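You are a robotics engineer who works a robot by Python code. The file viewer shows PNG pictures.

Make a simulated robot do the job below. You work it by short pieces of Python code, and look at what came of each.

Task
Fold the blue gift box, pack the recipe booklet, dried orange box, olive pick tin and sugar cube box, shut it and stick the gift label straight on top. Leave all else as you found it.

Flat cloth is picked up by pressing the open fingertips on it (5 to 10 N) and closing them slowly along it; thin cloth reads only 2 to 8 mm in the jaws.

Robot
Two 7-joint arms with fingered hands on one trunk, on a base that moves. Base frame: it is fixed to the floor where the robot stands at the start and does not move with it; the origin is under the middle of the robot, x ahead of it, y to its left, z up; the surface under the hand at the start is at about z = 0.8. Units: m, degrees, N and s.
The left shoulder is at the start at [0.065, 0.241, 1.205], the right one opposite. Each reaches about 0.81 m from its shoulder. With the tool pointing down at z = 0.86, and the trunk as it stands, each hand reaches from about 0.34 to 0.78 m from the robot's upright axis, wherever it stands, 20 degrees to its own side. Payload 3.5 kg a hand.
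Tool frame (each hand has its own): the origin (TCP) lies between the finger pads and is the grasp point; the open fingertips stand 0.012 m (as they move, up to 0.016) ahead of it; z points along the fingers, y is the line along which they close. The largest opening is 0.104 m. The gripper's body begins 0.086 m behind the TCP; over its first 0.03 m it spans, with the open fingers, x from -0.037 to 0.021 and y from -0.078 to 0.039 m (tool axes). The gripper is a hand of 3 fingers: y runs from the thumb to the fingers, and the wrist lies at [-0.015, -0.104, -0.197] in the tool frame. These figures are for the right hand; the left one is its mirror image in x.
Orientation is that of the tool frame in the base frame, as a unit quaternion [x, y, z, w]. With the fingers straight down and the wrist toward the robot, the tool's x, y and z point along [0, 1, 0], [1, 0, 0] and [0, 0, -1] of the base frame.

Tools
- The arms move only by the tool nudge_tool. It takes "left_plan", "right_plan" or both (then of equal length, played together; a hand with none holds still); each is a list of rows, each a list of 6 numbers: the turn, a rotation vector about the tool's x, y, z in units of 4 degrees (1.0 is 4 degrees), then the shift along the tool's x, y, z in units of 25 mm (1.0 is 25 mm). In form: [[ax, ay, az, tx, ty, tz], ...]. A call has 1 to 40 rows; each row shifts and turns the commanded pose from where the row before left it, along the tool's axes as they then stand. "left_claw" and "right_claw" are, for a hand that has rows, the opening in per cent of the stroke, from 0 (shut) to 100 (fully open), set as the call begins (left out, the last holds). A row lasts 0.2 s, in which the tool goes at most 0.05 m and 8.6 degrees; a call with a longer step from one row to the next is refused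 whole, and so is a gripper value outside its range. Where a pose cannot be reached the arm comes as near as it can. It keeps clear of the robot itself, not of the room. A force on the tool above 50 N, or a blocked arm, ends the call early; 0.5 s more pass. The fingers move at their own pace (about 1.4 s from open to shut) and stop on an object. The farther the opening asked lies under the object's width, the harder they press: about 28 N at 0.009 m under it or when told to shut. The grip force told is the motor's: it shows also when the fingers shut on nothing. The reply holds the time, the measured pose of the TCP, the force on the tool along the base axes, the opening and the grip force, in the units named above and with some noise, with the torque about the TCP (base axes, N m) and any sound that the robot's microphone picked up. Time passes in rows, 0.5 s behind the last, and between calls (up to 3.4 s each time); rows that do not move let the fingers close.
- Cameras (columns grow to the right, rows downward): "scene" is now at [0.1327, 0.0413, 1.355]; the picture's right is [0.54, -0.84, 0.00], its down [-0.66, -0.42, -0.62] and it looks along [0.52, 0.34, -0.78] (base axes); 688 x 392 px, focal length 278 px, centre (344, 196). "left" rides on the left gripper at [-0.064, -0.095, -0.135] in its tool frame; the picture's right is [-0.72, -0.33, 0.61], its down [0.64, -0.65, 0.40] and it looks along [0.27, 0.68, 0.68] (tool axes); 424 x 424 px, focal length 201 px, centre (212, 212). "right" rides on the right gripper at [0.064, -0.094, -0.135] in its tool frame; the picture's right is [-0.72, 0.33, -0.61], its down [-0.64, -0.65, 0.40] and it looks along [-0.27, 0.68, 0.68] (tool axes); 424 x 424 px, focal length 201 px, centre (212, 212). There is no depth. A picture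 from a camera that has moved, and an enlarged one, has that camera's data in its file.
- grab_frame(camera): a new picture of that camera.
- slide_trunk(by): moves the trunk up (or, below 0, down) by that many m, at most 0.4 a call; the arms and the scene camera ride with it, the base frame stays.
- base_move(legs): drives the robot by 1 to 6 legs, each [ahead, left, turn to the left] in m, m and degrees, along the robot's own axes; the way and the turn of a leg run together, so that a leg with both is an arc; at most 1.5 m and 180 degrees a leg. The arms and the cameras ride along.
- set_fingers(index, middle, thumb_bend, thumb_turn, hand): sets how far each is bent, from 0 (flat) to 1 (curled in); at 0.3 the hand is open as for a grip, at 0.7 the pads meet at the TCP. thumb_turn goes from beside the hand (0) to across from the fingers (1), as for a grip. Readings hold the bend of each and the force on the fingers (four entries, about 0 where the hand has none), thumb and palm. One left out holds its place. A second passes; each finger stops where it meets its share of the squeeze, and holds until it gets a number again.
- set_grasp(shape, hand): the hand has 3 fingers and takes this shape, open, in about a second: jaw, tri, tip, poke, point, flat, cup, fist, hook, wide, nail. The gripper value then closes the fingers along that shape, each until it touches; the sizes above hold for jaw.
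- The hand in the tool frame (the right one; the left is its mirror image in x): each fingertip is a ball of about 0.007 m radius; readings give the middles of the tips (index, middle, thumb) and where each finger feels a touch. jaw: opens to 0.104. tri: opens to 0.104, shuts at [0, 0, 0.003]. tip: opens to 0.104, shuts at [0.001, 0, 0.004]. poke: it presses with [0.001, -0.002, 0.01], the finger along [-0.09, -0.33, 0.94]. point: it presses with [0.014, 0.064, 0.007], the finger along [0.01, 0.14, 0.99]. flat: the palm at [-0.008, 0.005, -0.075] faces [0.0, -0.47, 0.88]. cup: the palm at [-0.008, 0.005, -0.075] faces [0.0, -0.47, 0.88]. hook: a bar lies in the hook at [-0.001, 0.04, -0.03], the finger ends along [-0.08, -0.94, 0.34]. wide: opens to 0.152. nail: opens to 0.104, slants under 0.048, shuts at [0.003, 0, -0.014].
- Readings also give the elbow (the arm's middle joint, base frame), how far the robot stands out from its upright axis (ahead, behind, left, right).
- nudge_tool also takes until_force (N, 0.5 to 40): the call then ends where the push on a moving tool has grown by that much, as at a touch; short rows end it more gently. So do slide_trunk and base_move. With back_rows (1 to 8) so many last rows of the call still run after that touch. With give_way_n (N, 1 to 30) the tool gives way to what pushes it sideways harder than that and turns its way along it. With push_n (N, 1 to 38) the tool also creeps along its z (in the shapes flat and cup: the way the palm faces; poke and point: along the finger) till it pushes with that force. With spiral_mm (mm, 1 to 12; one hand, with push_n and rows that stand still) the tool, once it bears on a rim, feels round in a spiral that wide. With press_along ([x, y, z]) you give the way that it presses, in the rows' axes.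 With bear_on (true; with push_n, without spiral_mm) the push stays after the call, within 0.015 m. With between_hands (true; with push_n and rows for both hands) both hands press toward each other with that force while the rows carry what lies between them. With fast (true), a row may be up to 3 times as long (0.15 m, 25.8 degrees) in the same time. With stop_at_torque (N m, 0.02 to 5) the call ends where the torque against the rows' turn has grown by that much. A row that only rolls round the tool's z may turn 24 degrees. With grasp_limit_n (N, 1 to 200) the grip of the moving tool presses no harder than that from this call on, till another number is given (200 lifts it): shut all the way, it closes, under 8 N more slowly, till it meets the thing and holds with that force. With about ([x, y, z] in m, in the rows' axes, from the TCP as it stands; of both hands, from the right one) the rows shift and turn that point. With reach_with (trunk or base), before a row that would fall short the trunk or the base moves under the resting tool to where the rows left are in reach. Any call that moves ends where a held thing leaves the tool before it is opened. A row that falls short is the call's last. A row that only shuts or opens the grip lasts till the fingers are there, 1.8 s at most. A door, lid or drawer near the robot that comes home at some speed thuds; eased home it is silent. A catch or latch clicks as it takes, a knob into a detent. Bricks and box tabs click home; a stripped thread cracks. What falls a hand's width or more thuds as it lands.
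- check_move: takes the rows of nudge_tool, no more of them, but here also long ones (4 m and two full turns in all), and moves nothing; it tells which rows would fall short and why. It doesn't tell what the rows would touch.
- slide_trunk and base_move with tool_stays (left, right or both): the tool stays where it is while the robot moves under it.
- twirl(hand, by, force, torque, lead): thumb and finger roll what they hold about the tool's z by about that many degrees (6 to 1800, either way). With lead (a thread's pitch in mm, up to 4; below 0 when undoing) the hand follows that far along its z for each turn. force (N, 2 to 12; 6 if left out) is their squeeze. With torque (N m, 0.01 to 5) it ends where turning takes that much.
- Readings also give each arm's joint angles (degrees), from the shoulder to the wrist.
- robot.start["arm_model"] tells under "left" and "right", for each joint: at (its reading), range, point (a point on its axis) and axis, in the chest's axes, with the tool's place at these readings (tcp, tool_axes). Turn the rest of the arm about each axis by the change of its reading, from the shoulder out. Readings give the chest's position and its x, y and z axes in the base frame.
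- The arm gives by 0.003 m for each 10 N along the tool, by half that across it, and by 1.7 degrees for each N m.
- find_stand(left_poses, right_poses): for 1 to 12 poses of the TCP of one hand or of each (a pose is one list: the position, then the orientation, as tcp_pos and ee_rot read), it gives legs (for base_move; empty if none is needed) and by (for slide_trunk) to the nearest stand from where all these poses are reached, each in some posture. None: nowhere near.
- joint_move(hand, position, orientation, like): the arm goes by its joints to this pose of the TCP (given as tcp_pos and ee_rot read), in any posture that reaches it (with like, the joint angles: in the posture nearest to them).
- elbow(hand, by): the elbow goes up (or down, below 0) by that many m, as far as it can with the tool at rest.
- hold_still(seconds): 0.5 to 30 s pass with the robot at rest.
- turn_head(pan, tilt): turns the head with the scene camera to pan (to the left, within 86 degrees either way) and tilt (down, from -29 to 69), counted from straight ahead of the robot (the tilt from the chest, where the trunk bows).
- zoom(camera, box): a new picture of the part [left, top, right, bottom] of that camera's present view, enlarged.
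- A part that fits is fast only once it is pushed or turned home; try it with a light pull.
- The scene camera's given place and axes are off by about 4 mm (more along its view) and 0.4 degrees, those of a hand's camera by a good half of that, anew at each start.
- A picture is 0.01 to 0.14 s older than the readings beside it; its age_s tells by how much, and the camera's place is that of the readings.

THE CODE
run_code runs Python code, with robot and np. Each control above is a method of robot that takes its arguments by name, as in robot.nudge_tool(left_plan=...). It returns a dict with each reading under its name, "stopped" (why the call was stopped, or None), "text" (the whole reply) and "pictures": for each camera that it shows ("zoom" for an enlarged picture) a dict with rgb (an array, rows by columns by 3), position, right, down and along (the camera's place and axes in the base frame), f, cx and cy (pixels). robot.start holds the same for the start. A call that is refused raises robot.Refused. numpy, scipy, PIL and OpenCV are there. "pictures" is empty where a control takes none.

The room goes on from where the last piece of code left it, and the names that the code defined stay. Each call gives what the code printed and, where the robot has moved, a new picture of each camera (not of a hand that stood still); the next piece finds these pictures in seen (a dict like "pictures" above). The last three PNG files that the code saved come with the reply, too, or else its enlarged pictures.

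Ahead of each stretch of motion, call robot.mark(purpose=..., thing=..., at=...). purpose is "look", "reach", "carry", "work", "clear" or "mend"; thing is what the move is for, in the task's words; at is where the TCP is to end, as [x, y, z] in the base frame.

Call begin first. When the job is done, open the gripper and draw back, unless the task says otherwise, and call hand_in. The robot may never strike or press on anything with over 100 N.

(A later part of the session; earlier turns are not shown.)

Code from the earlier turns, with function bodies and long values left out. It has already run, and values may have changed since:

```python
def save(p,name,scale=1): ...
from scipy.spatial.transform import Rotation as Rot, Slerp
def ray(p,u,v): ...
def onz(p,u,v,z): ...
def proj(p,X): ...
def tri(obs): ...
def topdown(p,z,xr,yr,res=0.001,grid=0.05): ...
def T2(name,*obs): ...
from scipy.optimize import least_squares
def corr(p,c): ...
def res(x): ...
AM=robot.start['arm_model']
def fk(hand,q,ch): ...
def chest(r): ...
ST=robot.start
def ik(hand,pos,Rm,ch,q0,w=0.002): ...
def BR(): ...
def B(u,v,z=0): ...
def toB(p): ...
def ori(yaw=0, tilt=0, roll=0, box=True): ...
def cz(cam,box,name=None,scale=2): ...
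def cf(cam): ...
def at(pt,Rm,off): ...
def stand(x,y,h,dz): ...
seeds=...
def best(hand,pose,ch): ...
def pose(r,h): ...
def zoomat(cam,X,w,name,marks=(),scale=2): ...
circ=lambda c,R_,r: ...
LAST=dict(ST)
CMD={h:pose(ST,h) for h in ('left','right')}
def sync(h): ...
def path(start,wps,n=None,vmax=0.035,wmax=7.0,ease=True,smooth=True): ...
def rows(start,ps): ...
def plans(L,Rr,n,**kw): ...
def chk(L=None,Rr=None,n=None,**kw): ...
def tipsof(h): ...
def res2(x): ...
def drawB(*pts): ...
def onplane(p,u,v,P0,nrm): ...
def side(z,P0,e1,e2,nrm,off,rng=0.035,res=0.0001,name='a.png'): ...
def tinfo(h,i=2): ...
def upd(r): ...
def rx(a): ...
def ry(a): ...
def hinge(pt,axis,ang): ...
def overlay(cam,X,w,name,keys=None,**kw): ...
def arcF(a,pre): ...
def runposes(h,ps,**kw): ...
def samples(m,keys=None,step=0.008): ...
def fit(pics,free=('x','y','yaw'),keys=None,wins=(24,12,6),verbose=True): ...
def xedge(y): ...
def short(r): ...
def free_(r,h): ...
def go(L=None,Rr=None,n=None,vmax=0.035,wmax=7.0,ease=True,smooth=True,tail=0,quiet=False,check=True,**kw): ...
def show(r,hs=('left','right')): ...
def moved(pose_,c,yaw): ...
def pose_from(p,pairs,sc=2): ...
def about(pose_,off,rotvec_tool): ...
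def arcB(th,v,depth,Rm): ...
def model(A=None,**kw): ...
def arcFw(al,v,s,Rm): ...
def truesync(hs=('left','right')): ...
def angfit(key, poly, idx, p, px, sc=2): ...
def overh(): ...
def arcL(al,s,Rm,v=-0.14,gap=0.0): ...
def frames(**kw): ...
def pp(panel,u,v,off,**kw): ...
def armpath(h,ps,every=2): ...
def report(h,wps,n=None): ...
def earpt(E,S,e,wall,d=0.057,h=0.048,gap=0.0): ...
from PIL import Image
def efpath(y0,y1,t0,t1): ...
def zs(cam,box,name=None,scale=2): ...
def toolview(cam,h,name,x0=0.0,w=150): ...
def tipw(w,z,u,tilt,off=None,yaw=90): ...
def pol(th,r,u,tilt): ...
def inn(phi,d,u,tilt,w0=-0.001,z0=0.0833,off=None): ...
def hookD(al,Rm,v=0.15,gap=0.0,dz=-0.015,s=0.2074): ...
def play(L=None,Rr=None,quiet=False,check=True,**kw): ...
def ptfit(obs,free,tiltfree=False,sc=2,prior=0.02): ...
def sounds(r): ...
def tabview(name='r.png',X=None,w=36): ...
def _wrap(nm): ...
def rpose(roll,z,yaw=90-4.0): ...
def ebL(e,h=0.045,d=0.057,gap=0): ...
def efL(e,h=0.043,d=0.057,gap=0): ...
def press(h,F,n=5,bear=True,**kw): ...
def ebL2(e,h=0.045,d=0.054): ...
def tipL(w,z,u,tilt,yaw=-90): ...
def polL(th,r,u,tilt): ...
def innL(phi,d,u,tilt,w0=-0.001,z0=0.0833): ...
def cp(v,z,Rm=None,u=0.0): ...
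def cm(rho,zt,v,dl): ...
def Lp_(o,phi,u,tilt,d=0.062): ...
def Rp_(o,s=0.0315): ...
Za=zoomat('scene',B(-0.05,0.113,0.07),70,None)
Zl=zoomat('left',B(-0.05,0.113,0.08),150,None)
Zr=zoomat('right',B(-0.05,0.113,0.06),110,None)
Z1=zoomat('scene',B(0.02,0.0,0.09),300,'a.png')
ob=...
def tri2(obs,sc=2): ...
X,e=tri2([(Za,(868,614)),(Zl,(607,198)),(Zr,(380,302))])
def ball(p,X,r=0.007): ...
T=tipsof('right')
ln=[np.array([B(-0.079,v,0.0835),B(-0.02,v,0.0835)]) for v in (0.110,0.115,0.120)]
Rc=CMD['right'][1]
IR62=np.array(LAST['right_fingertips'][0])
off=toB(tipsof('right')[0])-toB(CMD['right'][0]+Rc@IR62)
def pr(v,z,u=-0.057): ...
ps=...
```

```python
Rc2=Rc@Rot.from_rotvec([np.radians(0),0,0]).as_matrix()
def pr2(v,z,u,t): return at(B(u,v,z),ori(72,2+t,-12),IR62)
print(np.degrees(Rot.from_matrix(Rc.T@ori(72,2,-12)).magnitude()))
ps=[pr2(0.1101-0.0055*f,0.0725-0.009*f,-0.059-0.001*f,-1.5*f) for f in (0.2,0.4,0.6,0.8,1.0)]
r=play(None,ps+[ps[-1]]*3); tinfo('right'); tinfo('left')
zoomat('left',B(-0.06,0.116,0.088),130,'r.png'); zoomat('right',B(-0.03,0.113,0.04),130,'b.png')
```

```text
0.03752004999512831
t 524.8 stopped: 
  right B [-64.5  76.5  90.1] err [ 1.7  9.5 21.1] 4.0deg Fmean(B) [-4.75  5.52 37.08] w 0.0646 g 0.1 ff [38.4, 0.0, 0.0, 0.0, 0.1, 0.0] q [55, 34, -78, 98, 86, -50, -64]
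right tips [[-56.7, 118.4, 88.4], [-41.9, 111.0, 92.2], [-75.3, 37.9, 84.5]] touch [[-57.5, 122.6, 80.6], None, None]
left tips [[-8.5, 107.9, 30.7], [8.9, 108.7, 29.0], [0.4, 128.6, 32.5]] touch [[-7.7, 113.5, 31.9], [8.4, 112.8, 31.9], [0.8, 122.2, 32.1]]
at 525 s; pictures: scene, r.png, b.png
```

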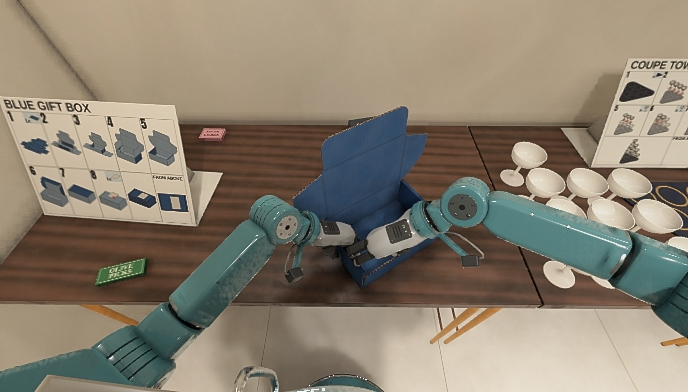

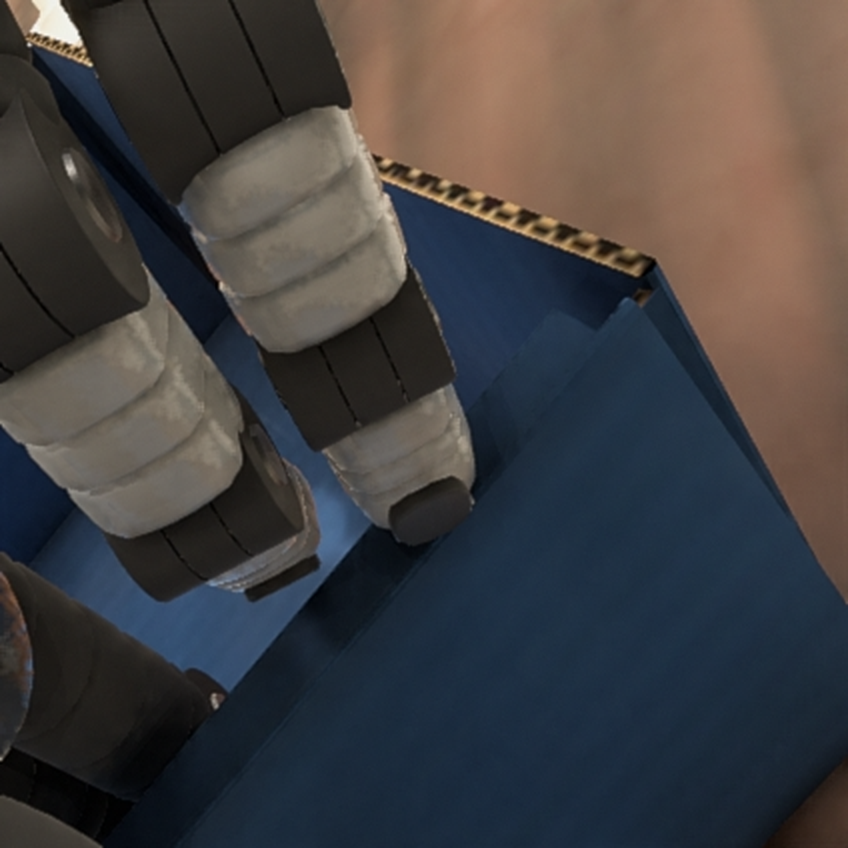

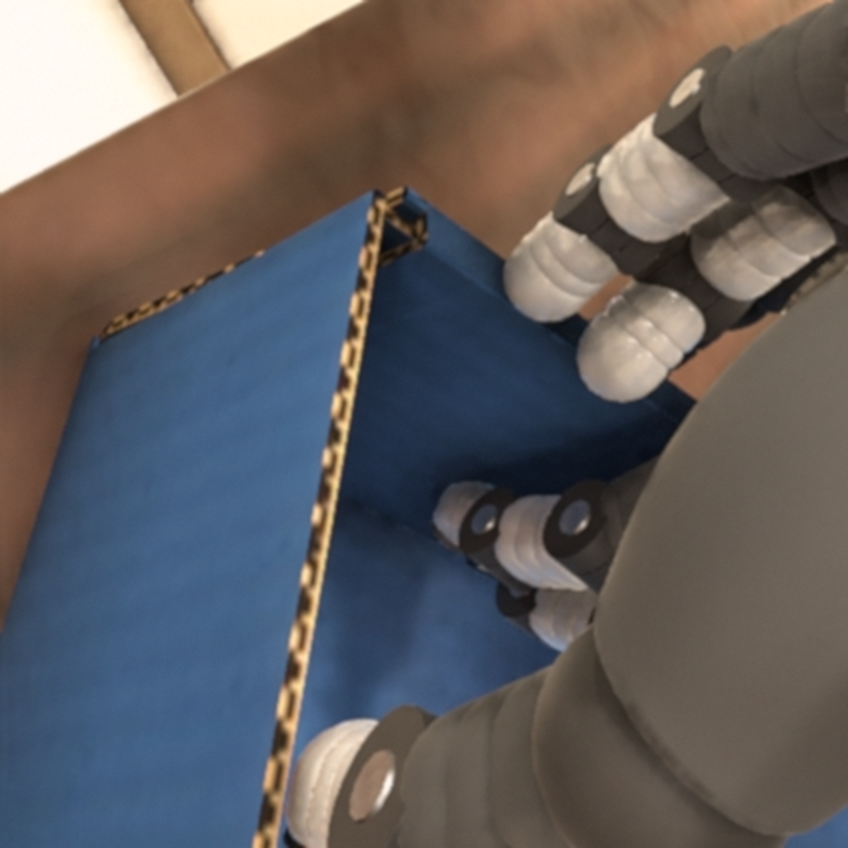

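```python
r=upd(robot.nudge_tool(left_plan=[[0.]*6]*8,left_claw=0,grasp_limit_n=200)); show(r,['left','right']); tinfo('left'); tinfo('right')
z=zoomat('right',B(0.02,0.113,0.0),60,None); Image.fromarray(np.clip(z['rgb']*2.0,0,255).astype(np.uint8)).resize((848,848),Image.LANCZOS).save('b.png')
```

```text
t 526.5 stopped: 
  left B [  1.1 129.4  33.9] err [-0.8  0.2  0.9] 0.3deg Fmean(B) [ 2.77 -3.63  0.01] w 0.0115 g 28.3 ff [15.7, 9.8, 0.0, 0.1, 21.2, 0.0] q [16, 13, -32, 99, 35, -69, -29]
  right B [-64.1  77.9  90.2] err [ 2.2 10.9 21.2] 4.2deg Fmean(B) [-3.57  8.89 36.97] w 0.0637 g 0.0 ff [39.3, 0.0, 0.1, 0.0, 0.0, 0.0] q [55, 34, -78, 98, 86, -49, -63]
left tips [[-8.2, 110.1, 29.5], [8.8, 108.9, 30.8], [-0.4, 127.8, 32.6]] touch [[-8.0, 113.7, 29.9], [8.4, 112.6, 30.6], [-0.5, 122.0, 32.9]]
right tips [[-56.5, 117.7, 88.4], [-41.5, 112.4, 92.4], [-74.8, 39.3, 84.5]] touch [[-57.1, 121.0, 80.6], None, None]
at 527 s; pictures: scene, b.png
```

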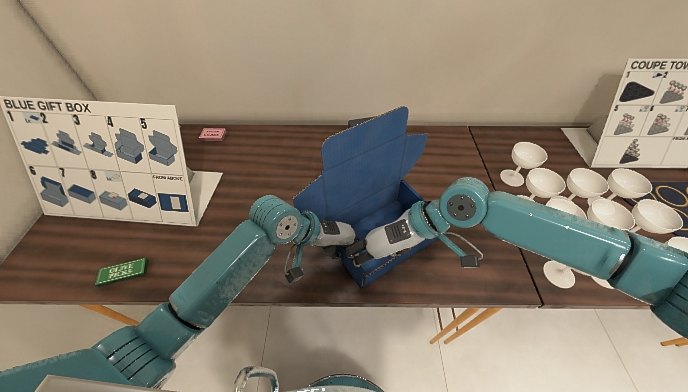

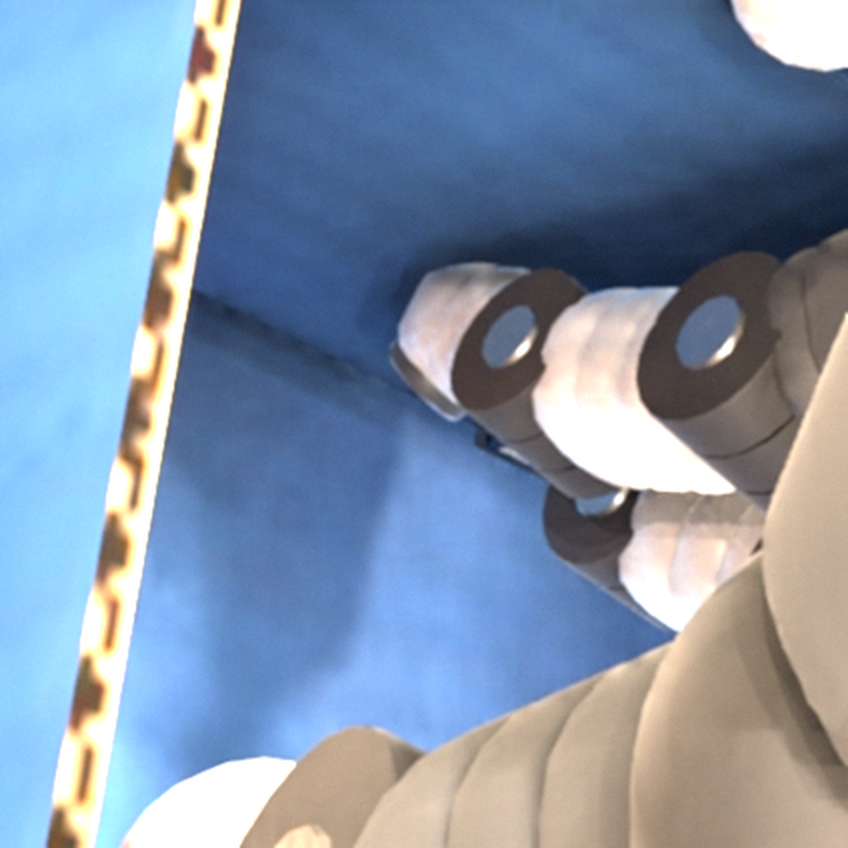

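```python
ps=[pr2(0.1046+(0.1175-0.1046)*f,0.0635+(0.0915-0.0635)*f,-0.060+0.003*f,-1.5*(1-f)) for f in (0.25,0.5,0.75,1.0)]
ps+=[pr2(0.1172,0.0945,-0.057,0),pr2(0.1145,0.0945,-0.057,0),pr2(0.1125,0.093,-0.057,0)]
r=play(None,ps); tinfo('right'); tinfo('left')
T=tipsof('right'); ln=[np.array([B(-0.079,v,0.0835),B(-0.02,v,0.0835)]) for v in (0.110,0.115,0.120)]
for cam,nm,w_ in (('left','r.png',110),('right','b.png',80)):
    p=cf(cam); zoomat(cam,B(-0.06,0.116,0.088),w_,nm,[ball(p,T[0])]+ln)
```

```text
t 528.3 stopped: 
  right B [-64.4  73.8  96.6] err [-1.3 -1.  -0.9] 0.2deg F(B) [ 0.22 -0.04  0.  ] w 0.0627 g 0.0 ff [0.1, 0.0, 0.0, 0.0, 0.0, 0.0] q [57, 34, -79, 100, 83, -52, -59]
right tips [[-57.3, 112.0, 92.7], [-41.5, 108.2, 96.8], [-75.6, 35.6, 92.6]] touch None
left tips [[-5.9, 110.2, 28.8], [11.5, 111.9, 29.8], [0.8, 130.1, 32.8]] touch [[-7.2, 114.1, 28.7], [10.9, 116.8, 30.4], [1.0, 124.4, 32.1]]
at 528 s; pictures: scene, right, r.png, b.png
```

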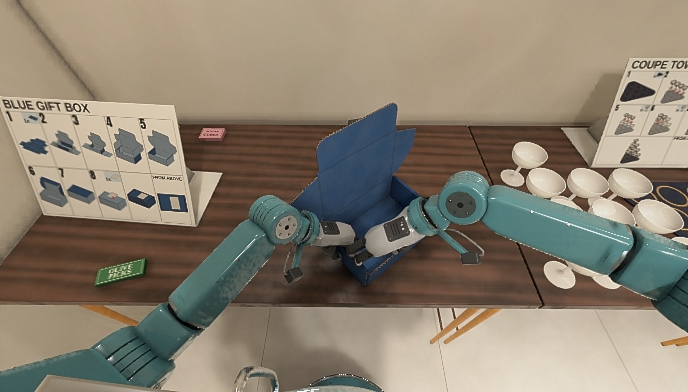

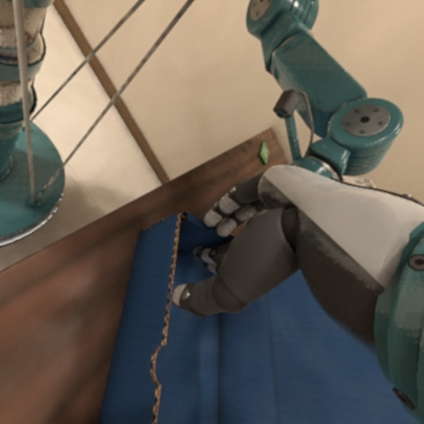

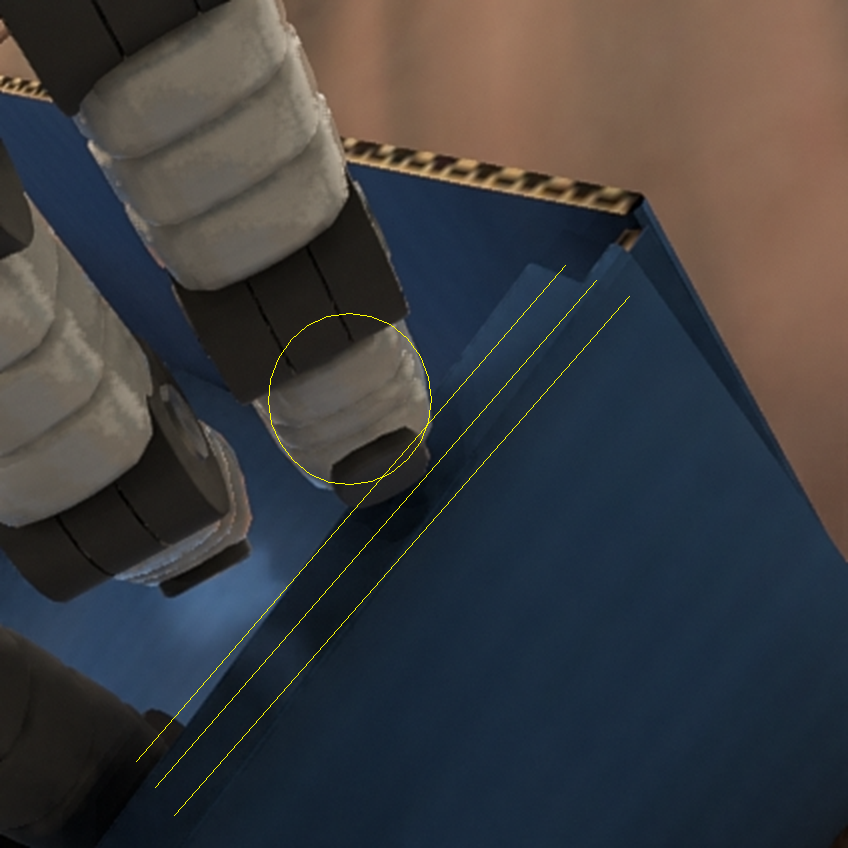

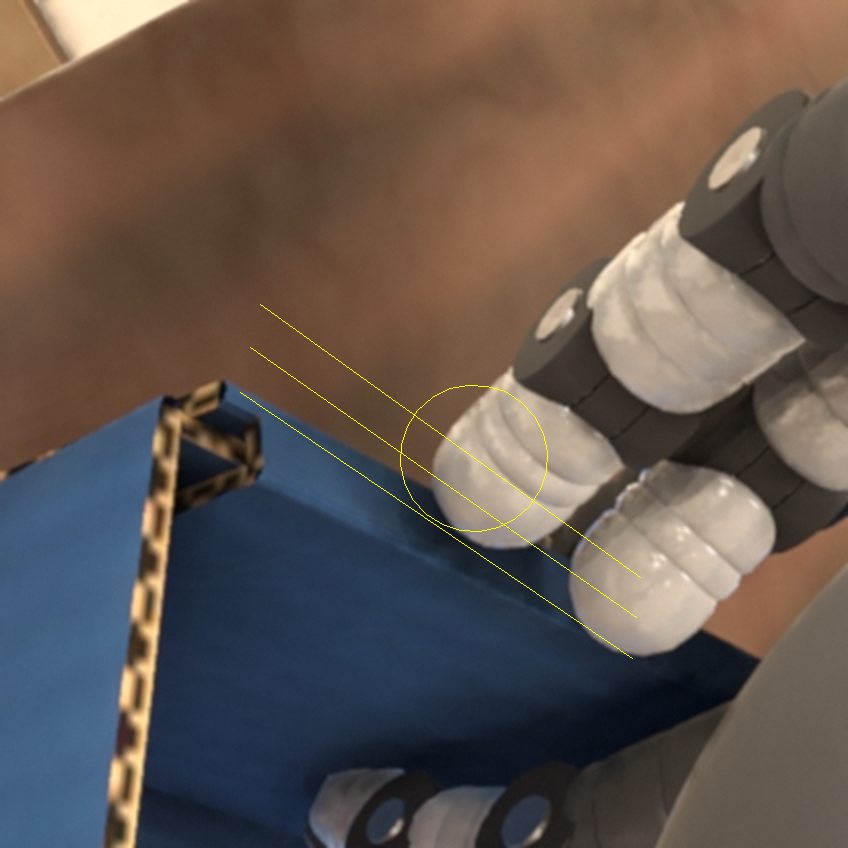

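```python
v0=0.1083
ps=[pr2(0.110,0.093,-0.057,0),pr2(v0,0.0925,-0.057,0),pr2(v0,0.0905,-0.057,0)]+[pr2(v0-0.0095*f,0.0895-0.0235*f,-0.057-0.004*f,-1.2*f) for f in (0.08,0.2,0.35,0.5,0.65,0.8,0.92,1.0)]
r=play([CMD['left']],ps+[ps[-1]]*2,grasp_limit_n=16); tinfo('right'); tinfo('left')
zoomat('left',B(-0.06,0.112,0.088),130,'r.png'); zoomat('right',B(-0.03,0.113,0.04),130,'b.png')
```

```text
SOUND nudge_tool ['heard: click, click']
t 531.3 stopped: 
  left B [  1.2 129.3  33.6] err [-0.7  0.1  0.6] 0.2deg Fmean(B) [ 2.88 -2.74  0.05] w 0.0119 g 16.0 ff [9.9, 6.3, 0.0, 0.0, 13.8, 0.0] q [16, 13, -32, 99, 35, -69, -29]
  right B [-65.1  66.2  93.1] err [ 2.1  5.  21.8] 1.9deg Fmean(B) [-4.75  4.1  43.67] w 0.0661 g 8.0 ff [22.5, 0.0, 0.0, 0.0, 21.3, 0.1] q [56, 35, -78, 99, 84, -51, -62]
   heard click, click
['heard: click, click']
right tips [[-56.9, 108.5, 89.7], [-42.2, 100.6, 94.0], [-74.6, 28.7, 89.1]] touch [[-57.3, 111.1, 83.0], None, [-78.2, 25.9, 78.8]]
left tips [[-7.1, 107.9, 29.5], [9.0, 109.2, 30.8], [0.7, 127.4, 32.4]] touch [[-7.5, 112.5, 29.4], [9.7, 113.8, 30.7], [1.0, 121.9, 32.4]]
at 531 s; pictures: scene, right, r.png, b.png
```

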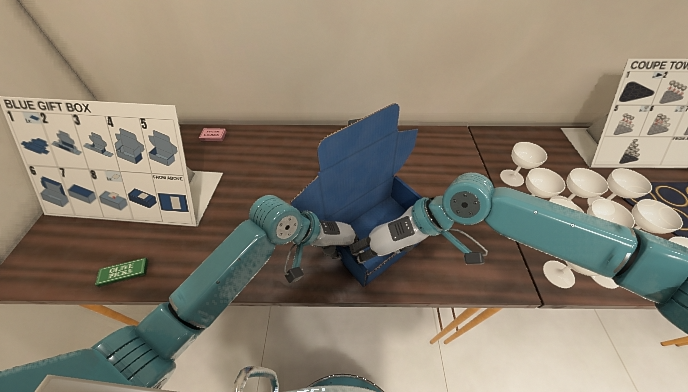

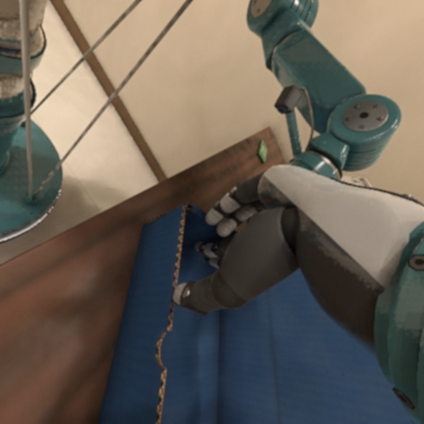

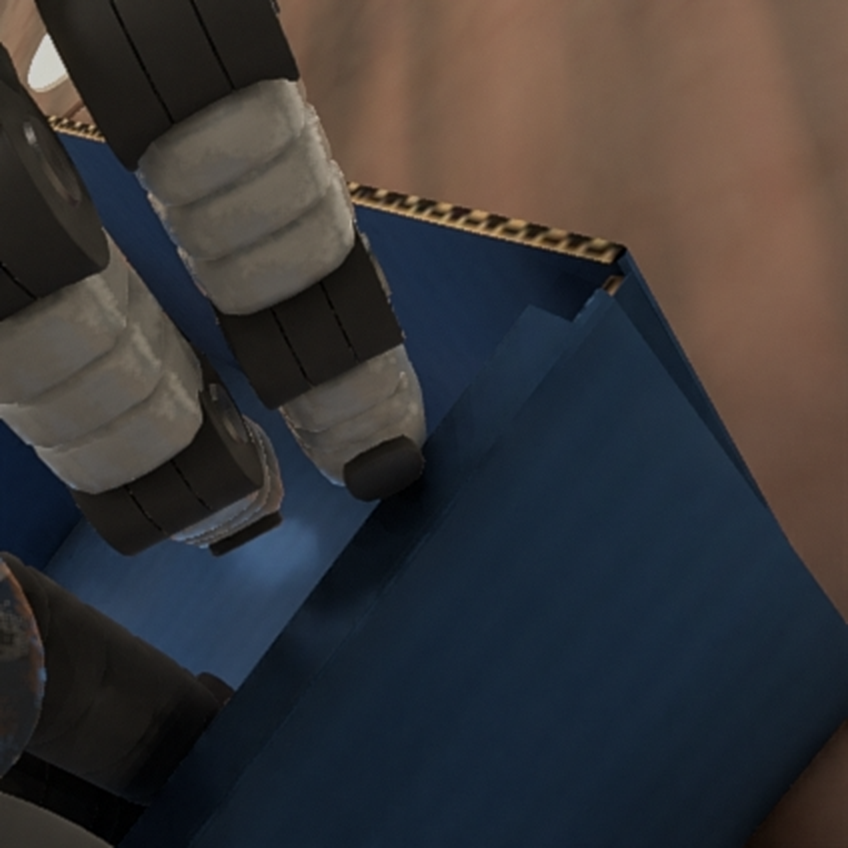

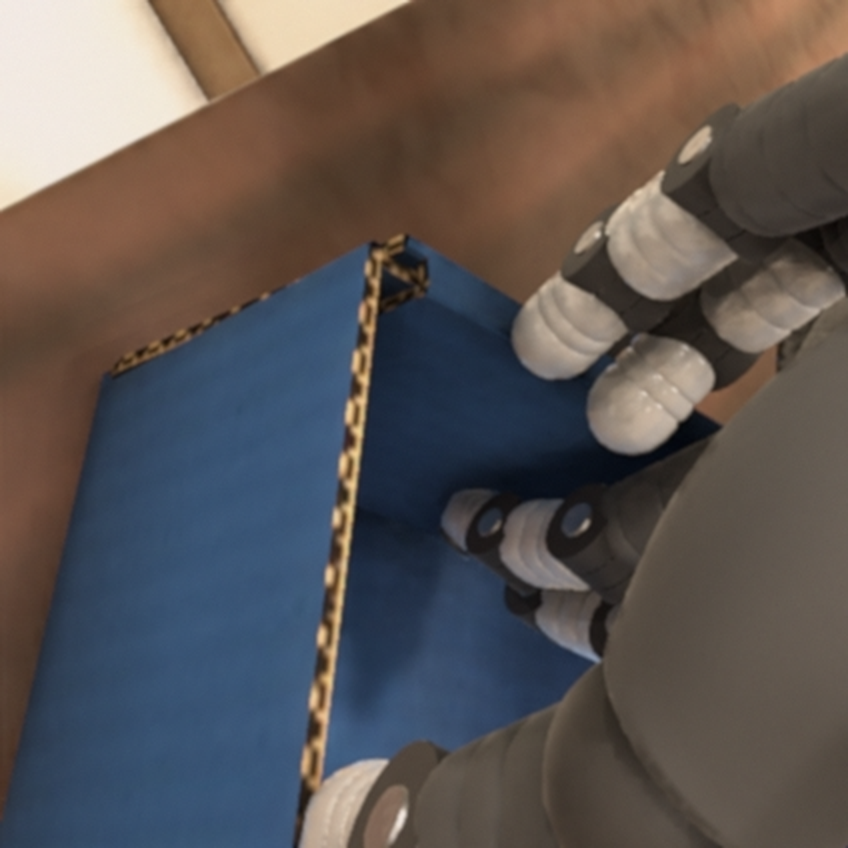

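```python
import inspect
p=cf('scene'); Image.fromarray(p['rgb'].astype(np.uint8)).resize((1376,784),Image.LANCZOS).save('s.png')
p=cf('left'); Image.fromarray(p['rgb'].astype(np.uint8)).resize((848,848),Image.LANCZOS).save('l.png')
p=cf('right'); Image.fromarray(p['rgb'].astype(np.uint8)).resize((848,848),Image.LANCZOS).save('r.png')
```

```text
at 531 s; pictures: s.png, l.png, r.png
```

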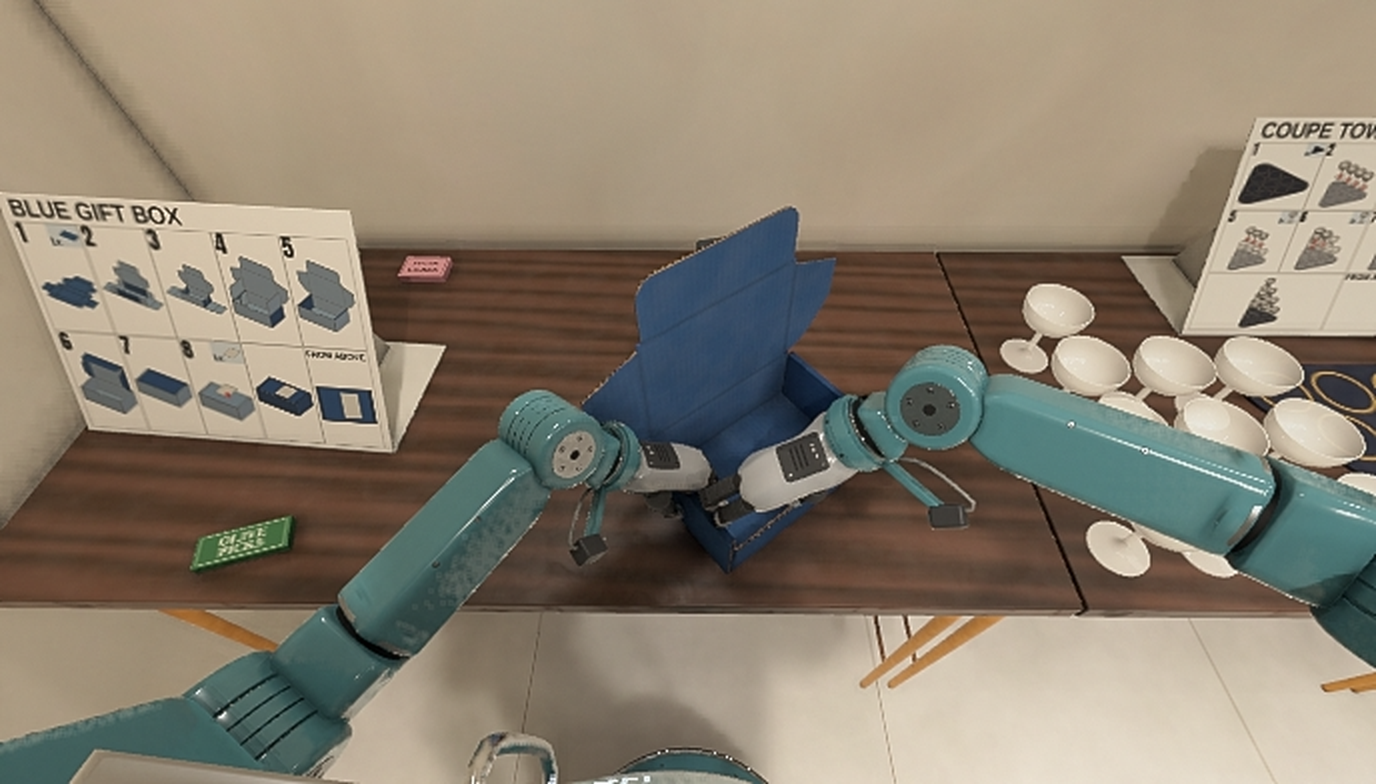

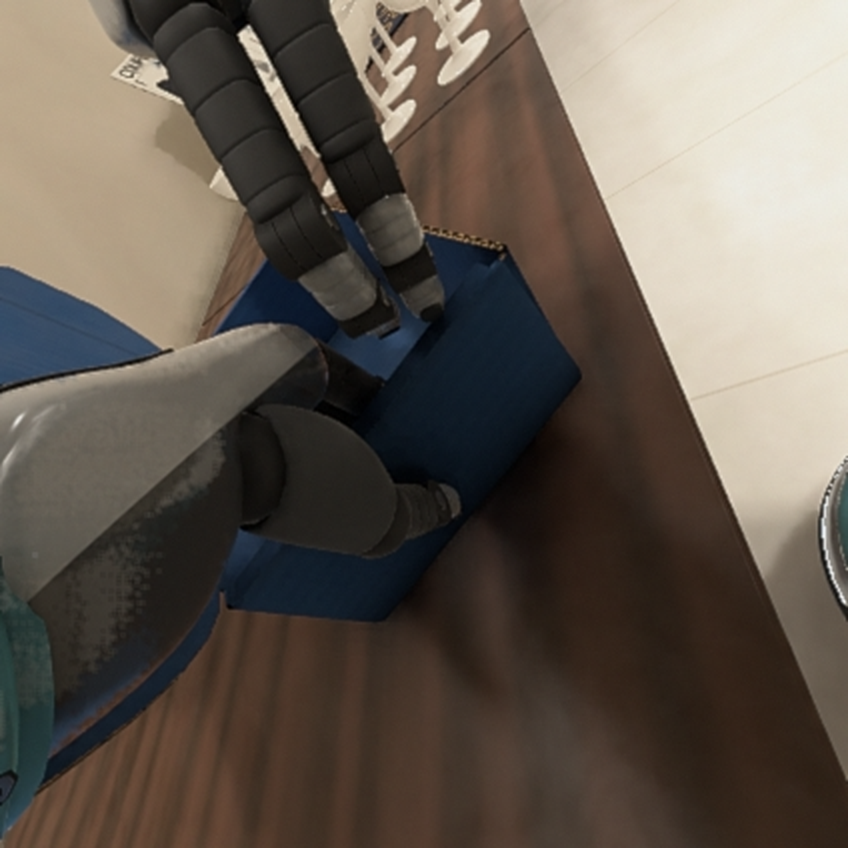

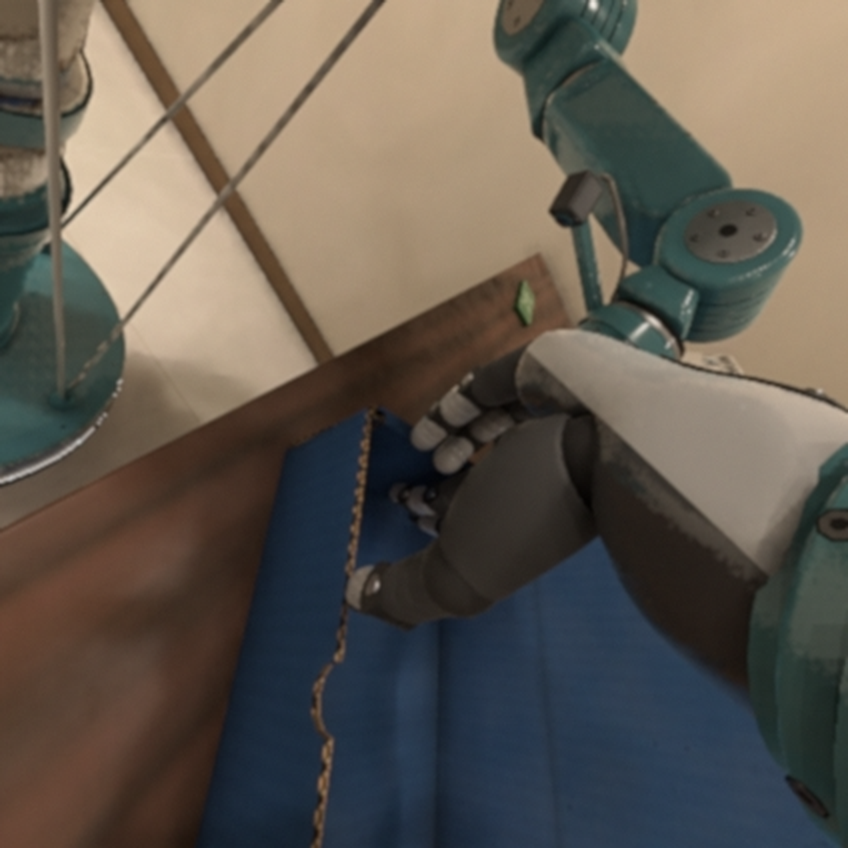

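```python
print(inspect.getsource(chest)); print(chest(ST)); print(seeds)
for h in ('left',):
    m=AM[h]; print(m['range']); print(np.round(m['point'],3)); print(m['tcp'])
def q4(Rm): return Rot.from_matrix(Rm).as_quat().tolist()
for hand in ('left','right'):
    for P_ in ([0.80,0.70,0.812],[0.79,0.82,0.812],[0.82,0.535,0.812]):
        for yaw in (0,90,-90):
            r=robot.find_stand(**{hand+'_poses':[P_+q4(ori(yaw,0,0,box=False))]})
            print(hand,P_,yaw,r['text'][:200].replace('\n',' | '))
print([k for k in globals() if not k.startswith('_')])
```

```text
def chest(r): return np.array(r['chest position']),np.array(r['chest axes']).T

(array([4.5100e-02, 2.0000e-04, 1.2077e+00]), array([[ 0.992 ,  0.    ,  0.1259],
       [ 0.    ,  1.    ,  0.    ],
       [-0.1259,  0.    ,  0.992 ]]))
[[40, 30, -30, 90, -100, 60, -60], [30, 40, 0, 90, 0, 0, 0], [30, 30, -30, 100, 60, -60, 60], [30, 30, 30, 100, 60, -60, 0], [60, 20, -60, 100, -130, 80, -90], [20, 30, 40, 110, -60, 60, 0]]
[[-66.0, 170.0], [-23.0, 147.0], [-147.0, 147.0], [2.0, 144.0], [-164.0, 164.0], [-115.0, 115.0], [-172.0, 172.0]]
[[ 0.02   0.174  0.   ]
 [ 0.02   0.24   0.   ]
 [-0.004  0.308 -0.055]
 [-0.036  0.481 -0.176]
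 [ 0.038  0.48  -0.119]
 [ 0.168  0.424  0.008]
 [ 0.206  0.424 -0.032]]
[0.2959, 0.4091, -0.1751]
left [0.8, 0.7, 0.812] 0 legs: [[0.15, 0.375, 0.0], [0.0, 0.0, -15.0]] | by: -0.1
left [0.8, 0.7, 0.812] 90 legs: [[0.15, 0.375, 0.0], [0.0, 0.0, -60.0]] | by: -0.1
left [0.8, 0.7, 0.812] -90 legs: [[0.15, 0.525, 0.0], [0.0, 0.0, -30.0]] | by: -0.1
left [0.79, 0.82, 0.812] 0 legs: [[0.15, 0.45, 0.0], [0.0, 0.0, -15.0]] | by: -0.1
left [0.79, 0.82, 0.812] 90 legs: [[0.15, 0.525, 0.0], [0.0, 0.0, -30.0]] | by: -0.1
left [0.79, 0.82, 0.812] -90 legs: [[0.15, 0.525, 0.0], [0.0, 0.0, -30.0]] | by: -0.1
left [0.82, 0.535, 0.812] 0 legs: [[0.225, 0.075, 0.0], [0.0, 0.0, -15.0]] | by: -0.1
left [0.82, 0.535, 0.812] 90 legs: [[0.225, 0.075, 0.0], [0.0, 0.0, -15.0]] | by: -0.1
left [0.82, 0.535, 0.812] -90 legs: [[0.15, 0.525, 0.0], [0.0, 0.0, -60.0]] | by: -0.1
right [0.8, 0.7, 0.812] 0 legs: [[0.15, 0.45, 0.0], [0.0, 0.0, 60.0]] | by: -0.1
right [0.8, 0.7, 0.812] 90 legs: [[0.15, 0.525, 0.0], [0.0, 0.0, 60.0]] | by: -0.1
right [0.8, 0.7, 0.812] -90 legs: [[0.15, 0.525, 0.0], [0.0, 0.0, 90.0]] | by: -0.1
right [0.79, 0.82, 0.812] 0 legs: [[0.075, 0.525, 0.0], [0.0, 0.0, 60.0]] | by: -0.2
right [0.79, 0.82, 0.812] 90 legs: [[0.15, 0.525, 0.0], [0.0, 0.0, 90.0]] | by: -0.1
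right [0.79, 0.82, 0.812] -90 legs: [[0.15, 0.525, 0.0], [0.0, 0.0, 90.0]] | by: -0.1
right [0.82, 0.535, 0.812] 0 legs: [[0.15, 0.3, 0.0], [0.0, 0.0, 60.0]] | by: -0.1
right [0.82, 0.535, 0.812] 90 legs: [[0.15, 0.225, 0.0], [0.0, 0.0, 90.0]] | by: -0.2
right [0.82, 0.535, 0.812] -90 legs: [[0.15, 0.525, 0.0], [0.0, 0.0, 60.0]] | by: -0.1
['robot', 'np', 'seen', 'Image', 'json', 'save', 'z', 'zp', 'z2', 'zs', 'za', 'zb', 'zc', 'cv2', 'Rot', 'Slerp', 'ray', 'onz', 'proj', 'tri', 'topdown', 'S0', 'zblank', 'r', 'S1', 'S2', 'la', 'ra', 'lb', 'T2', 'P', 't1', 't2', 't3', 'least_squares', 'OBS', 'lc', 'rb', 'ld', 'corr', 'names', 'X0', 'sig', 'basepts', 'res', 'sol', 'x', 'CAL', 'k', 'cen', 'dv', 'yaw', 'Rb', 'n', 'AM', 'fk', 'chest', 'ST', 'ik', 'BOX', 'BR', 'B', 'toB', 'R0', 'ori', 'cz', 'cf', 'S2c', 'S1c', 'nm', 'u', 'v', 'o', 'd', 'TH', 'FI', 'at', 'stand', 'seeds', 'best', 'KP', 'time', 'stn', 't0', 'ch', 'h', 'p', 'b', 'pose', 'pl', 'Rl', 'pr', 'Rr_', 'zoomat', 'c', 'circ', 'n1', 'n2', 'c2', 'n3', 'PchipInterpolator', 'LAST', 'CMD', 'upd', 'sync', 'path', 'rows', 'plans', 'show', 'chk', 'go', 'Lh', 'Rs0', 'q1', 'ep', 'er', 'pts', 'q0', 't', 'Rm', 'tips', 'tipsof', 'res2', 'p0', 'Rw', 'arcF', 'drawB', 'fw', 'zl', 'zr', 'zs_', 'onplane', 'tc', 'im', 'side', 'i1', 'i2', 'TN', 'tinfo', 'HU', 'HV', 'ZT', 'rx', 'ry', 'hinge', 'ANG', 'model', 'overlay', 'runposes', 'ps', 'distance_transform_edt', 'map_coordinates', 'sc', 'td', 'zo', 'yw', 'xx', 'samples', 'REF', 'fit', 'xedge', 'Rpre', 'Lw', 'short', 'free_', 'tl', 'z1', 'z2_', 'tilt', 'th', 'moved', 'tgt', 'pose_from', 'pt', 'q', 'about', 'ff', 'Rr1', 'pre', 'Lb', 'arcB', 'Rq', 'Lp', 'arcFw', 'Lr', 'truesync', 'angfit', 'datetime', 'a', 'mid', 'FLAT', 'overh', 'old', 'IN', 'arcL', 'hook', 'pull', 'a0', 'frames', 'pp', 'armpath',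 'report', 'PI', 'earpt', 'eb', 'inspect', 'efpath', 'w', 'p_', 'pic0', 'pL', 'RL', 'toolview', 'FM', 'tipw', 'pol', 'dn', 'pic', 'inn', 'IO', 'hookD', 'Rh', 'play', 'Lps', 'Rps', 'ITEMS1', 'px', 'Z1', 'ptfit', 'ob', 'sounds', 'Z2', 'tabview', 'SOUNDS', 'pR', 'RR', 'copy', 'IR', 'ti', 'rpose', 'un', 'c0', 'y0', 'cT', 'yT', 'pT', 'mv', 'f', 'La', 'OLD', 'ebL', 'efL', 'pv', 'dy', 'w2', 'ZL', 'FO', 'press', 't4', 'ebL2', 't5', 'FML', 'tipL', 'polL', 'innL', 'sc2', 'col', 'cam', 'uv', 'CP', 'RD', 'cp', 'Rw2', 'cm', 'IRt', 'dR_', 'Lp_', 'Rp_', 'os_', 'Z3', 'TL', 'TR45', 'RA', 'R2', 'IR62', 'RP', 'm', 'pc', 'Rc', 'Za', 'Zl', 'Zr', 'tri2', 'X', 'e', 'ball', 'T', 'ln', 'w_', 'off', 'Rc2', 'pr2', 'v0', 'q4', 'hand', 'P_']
at 531 s; pictures: scene
```

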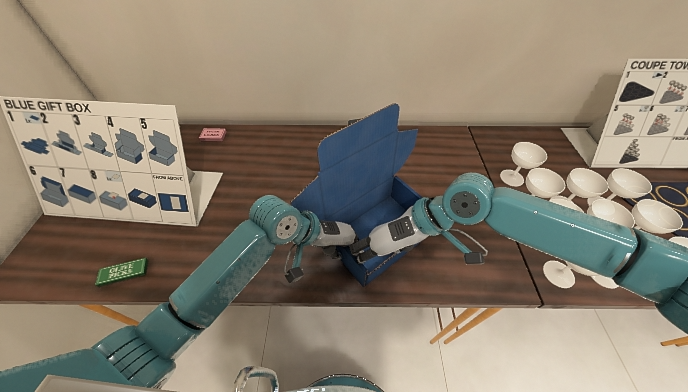

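```python
z1=cz('scene',[100,80,280,182.6],'a.png')
z2=cz('scene',[0,80,260,228],'b.png')
z3=cz('scene',[60,230,180,298],'c.png')
```

```text
at 531 s; pictures: a.png, b.png, c.png
```

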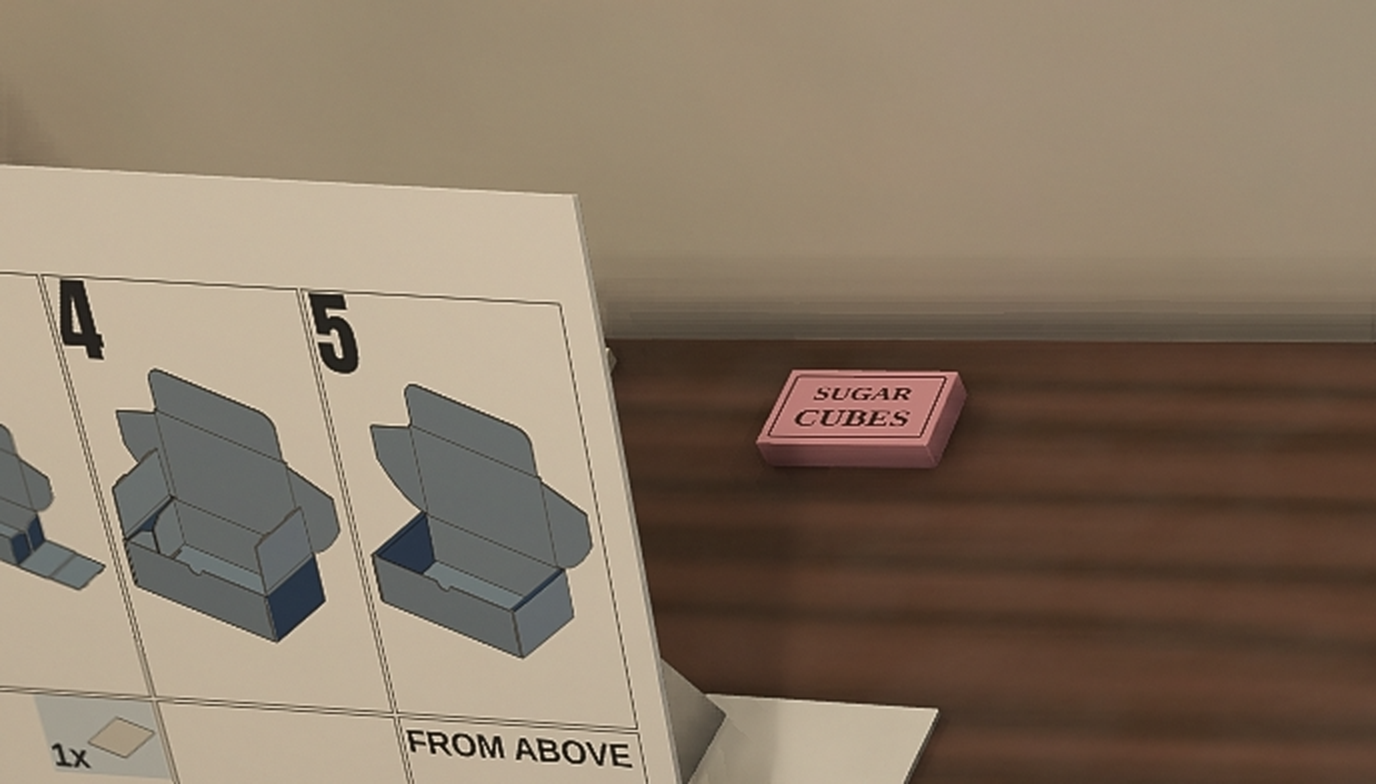

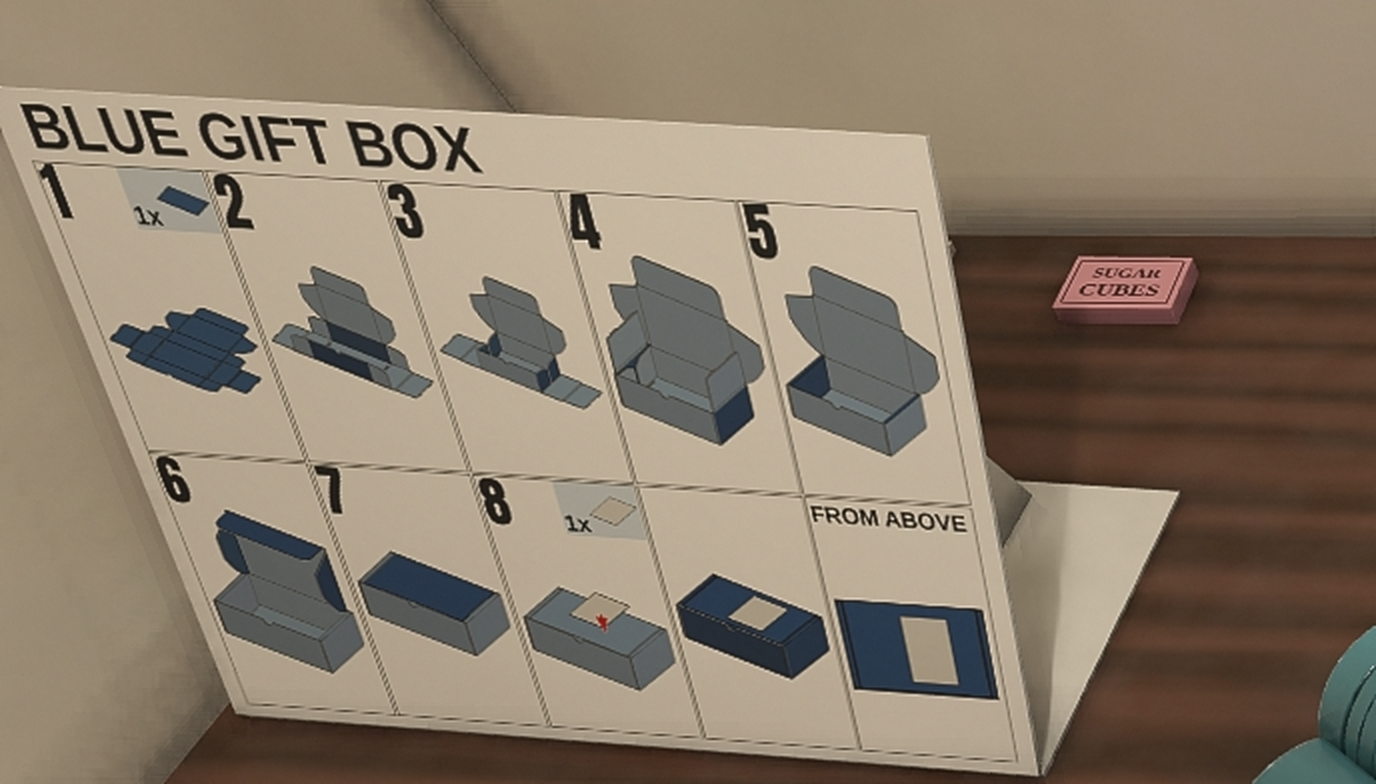

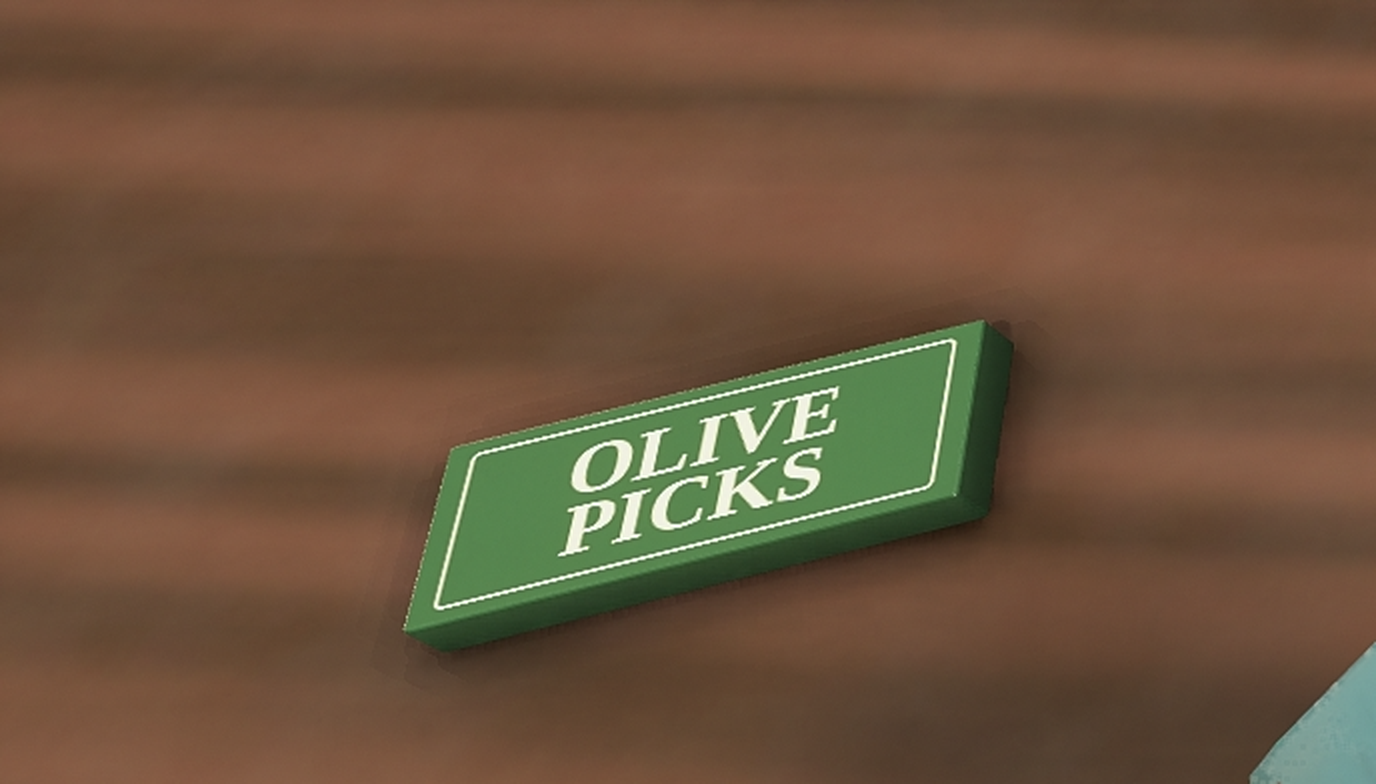

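```python
ZTAB=0.7995
def boxfit(obs,x0,prior=0.01,fix={}):
    # obs: (pic,(sx,sy,top),(px,py)) in x2 px ; params x,y,yaw,L(along x'),W(along y'),H  in mm/deg
    names=['x','y','yaw','a','b','h']; x0=np.array(x0,float)
    def pt(x,s):
        c,sn=np.cos(np.radians(x[2])),np.sin(np.radians(x[2])); a,b=s[0]*x[3]/2,s[1]*x[4]/2
        return np.array([x[0]+c*a-sn*b,x[1]+sn*a+c*b,ZTAB*1000+s[2]*x[5]])/1000
    w=np.array([10 if n in fix else prior for n in names])
    def f(x): return np.r_[np.concatenate([proj(p,pt(x,s))*2-np.array(px) for p,s,px in obs]),(x-x0)*w]
    s=least_squares(f,x0,loss='soft_l1',f_scale=2); print(dict(zip(names,np.round(s.x,1).tolist())),np.round(s.fun[:2*len(obs)]).astype(int).tolist()); return s.x
OBS_SUG=[(z1,(1,1,1),(791,370)),(z1,(1,-1,1),(961,372)),(z1,(-1,1,1),(757,443)),(z1,(-1,-1,1),(930,446)),(z1,(-1,1,0),(767,465)),(z1,(-1,-1,0),(935,467)),(z1,(1,-1,0),(967,394))]
SUG=boxfit(OBS_SUG,[820,535,5,60,80,20])
OBS_OL=[(z3,(1,1,1),(451,447)),(z3,(1,-1,1),(984,320)),(z3,(-1,1,1),(403,631)),(z3,(-1,-1,1),(955,495)),(z3,(-1,1,0),(445,653)),(z3,(-1,-1,0),(989,516)),(z3,(1,-1,0),(1014,345))]
OLI=boxfit(OBS_OL,[320,550,25,40,90,15])
for px in [(620,339),(1370,342)]: print('back edge',onz(z1,px[0]/2,px[1]/2,ZTAB))
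print('booklet corner',onz(z1,612/2,350/2,ZTAB+.008),onz(z1,615/2,362/2,ZTAB))
for px in [(1040,775),(238,713),(1179,492),(232,714),(165,783)]: print('board/table',onz(z2,px[0]/2,px[1]/2,ZTAB))
def onpl(p,px,n,pt):
    o,d=ray(p,px[0]/2,px[1]/2); return o+d*((np.array(pt)-o)@n)/(d@n)
b0=onz(z2,520,387.5,ZTAB); b1=onz(z2,119,356.5,ZTAB); ey=(b1-b0)/np.linalg.norm(b1-b0)
print('top right',onpl(z2,(927,136),ey,b0),'top left', onpl(z2,(-4,87),ey,b1))
# room corner: vertical line through two px
o,d1=ray(z2,432/2,0); o,d2=ray(z2,516/2,110/2); print('corner dirs',o,d1[:2]/np.linalg.norm(d1[:2]),d2[:2]/np.linalg.norm(d2[:2]))
```

```text
{'x': 819.5, 'y': 534.0, 'yaw': 5.1, 'a': 50.1, 'b': 76.1, 'h': 12.1} [2, 1, -1, 0, -1, 1, -2, -1, 0, 0, 2, -1, 1, 0]
{'x': 323.1, 'y': 551.7, 'yaw': 22.2, 'a': 39.6, 'b': 100.1, 'h': 11.8} [0, 0, -1, 0, 0, 0, 1, -1, 0, 0, -1, 1, 1, 0]
back edge [0.86929967 0.67552009 0.7995    ]
back edge [0.90342124 0.3243452  0.7995    ]
booklet corner [0.85163925 0.66698224 0.8075    ] [0.85280811 0.66998839 0.7995    ]
board/table [0.46375896 0.43725302 0.7995    ]
board/table [0.45698737 0.86423008 0.7995    ]
board/table [0.65620283 0.43915582 0.7995    ]
board/table [0.45609412 0.86683102 0.7995    ]
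board/table [0.41437404 0.86838883 0.7995    ]
top right [0.616214   0.43967087 1.06313424] top left [0.61208425 0.86668982 1.06091398]
corner dirs [0.11862173 0.00934003 1.42741311] [0.62986066 0.77670815] [0.62900156 0.77740403]
at 531 s; pictures: none, as the robot has not moved
```

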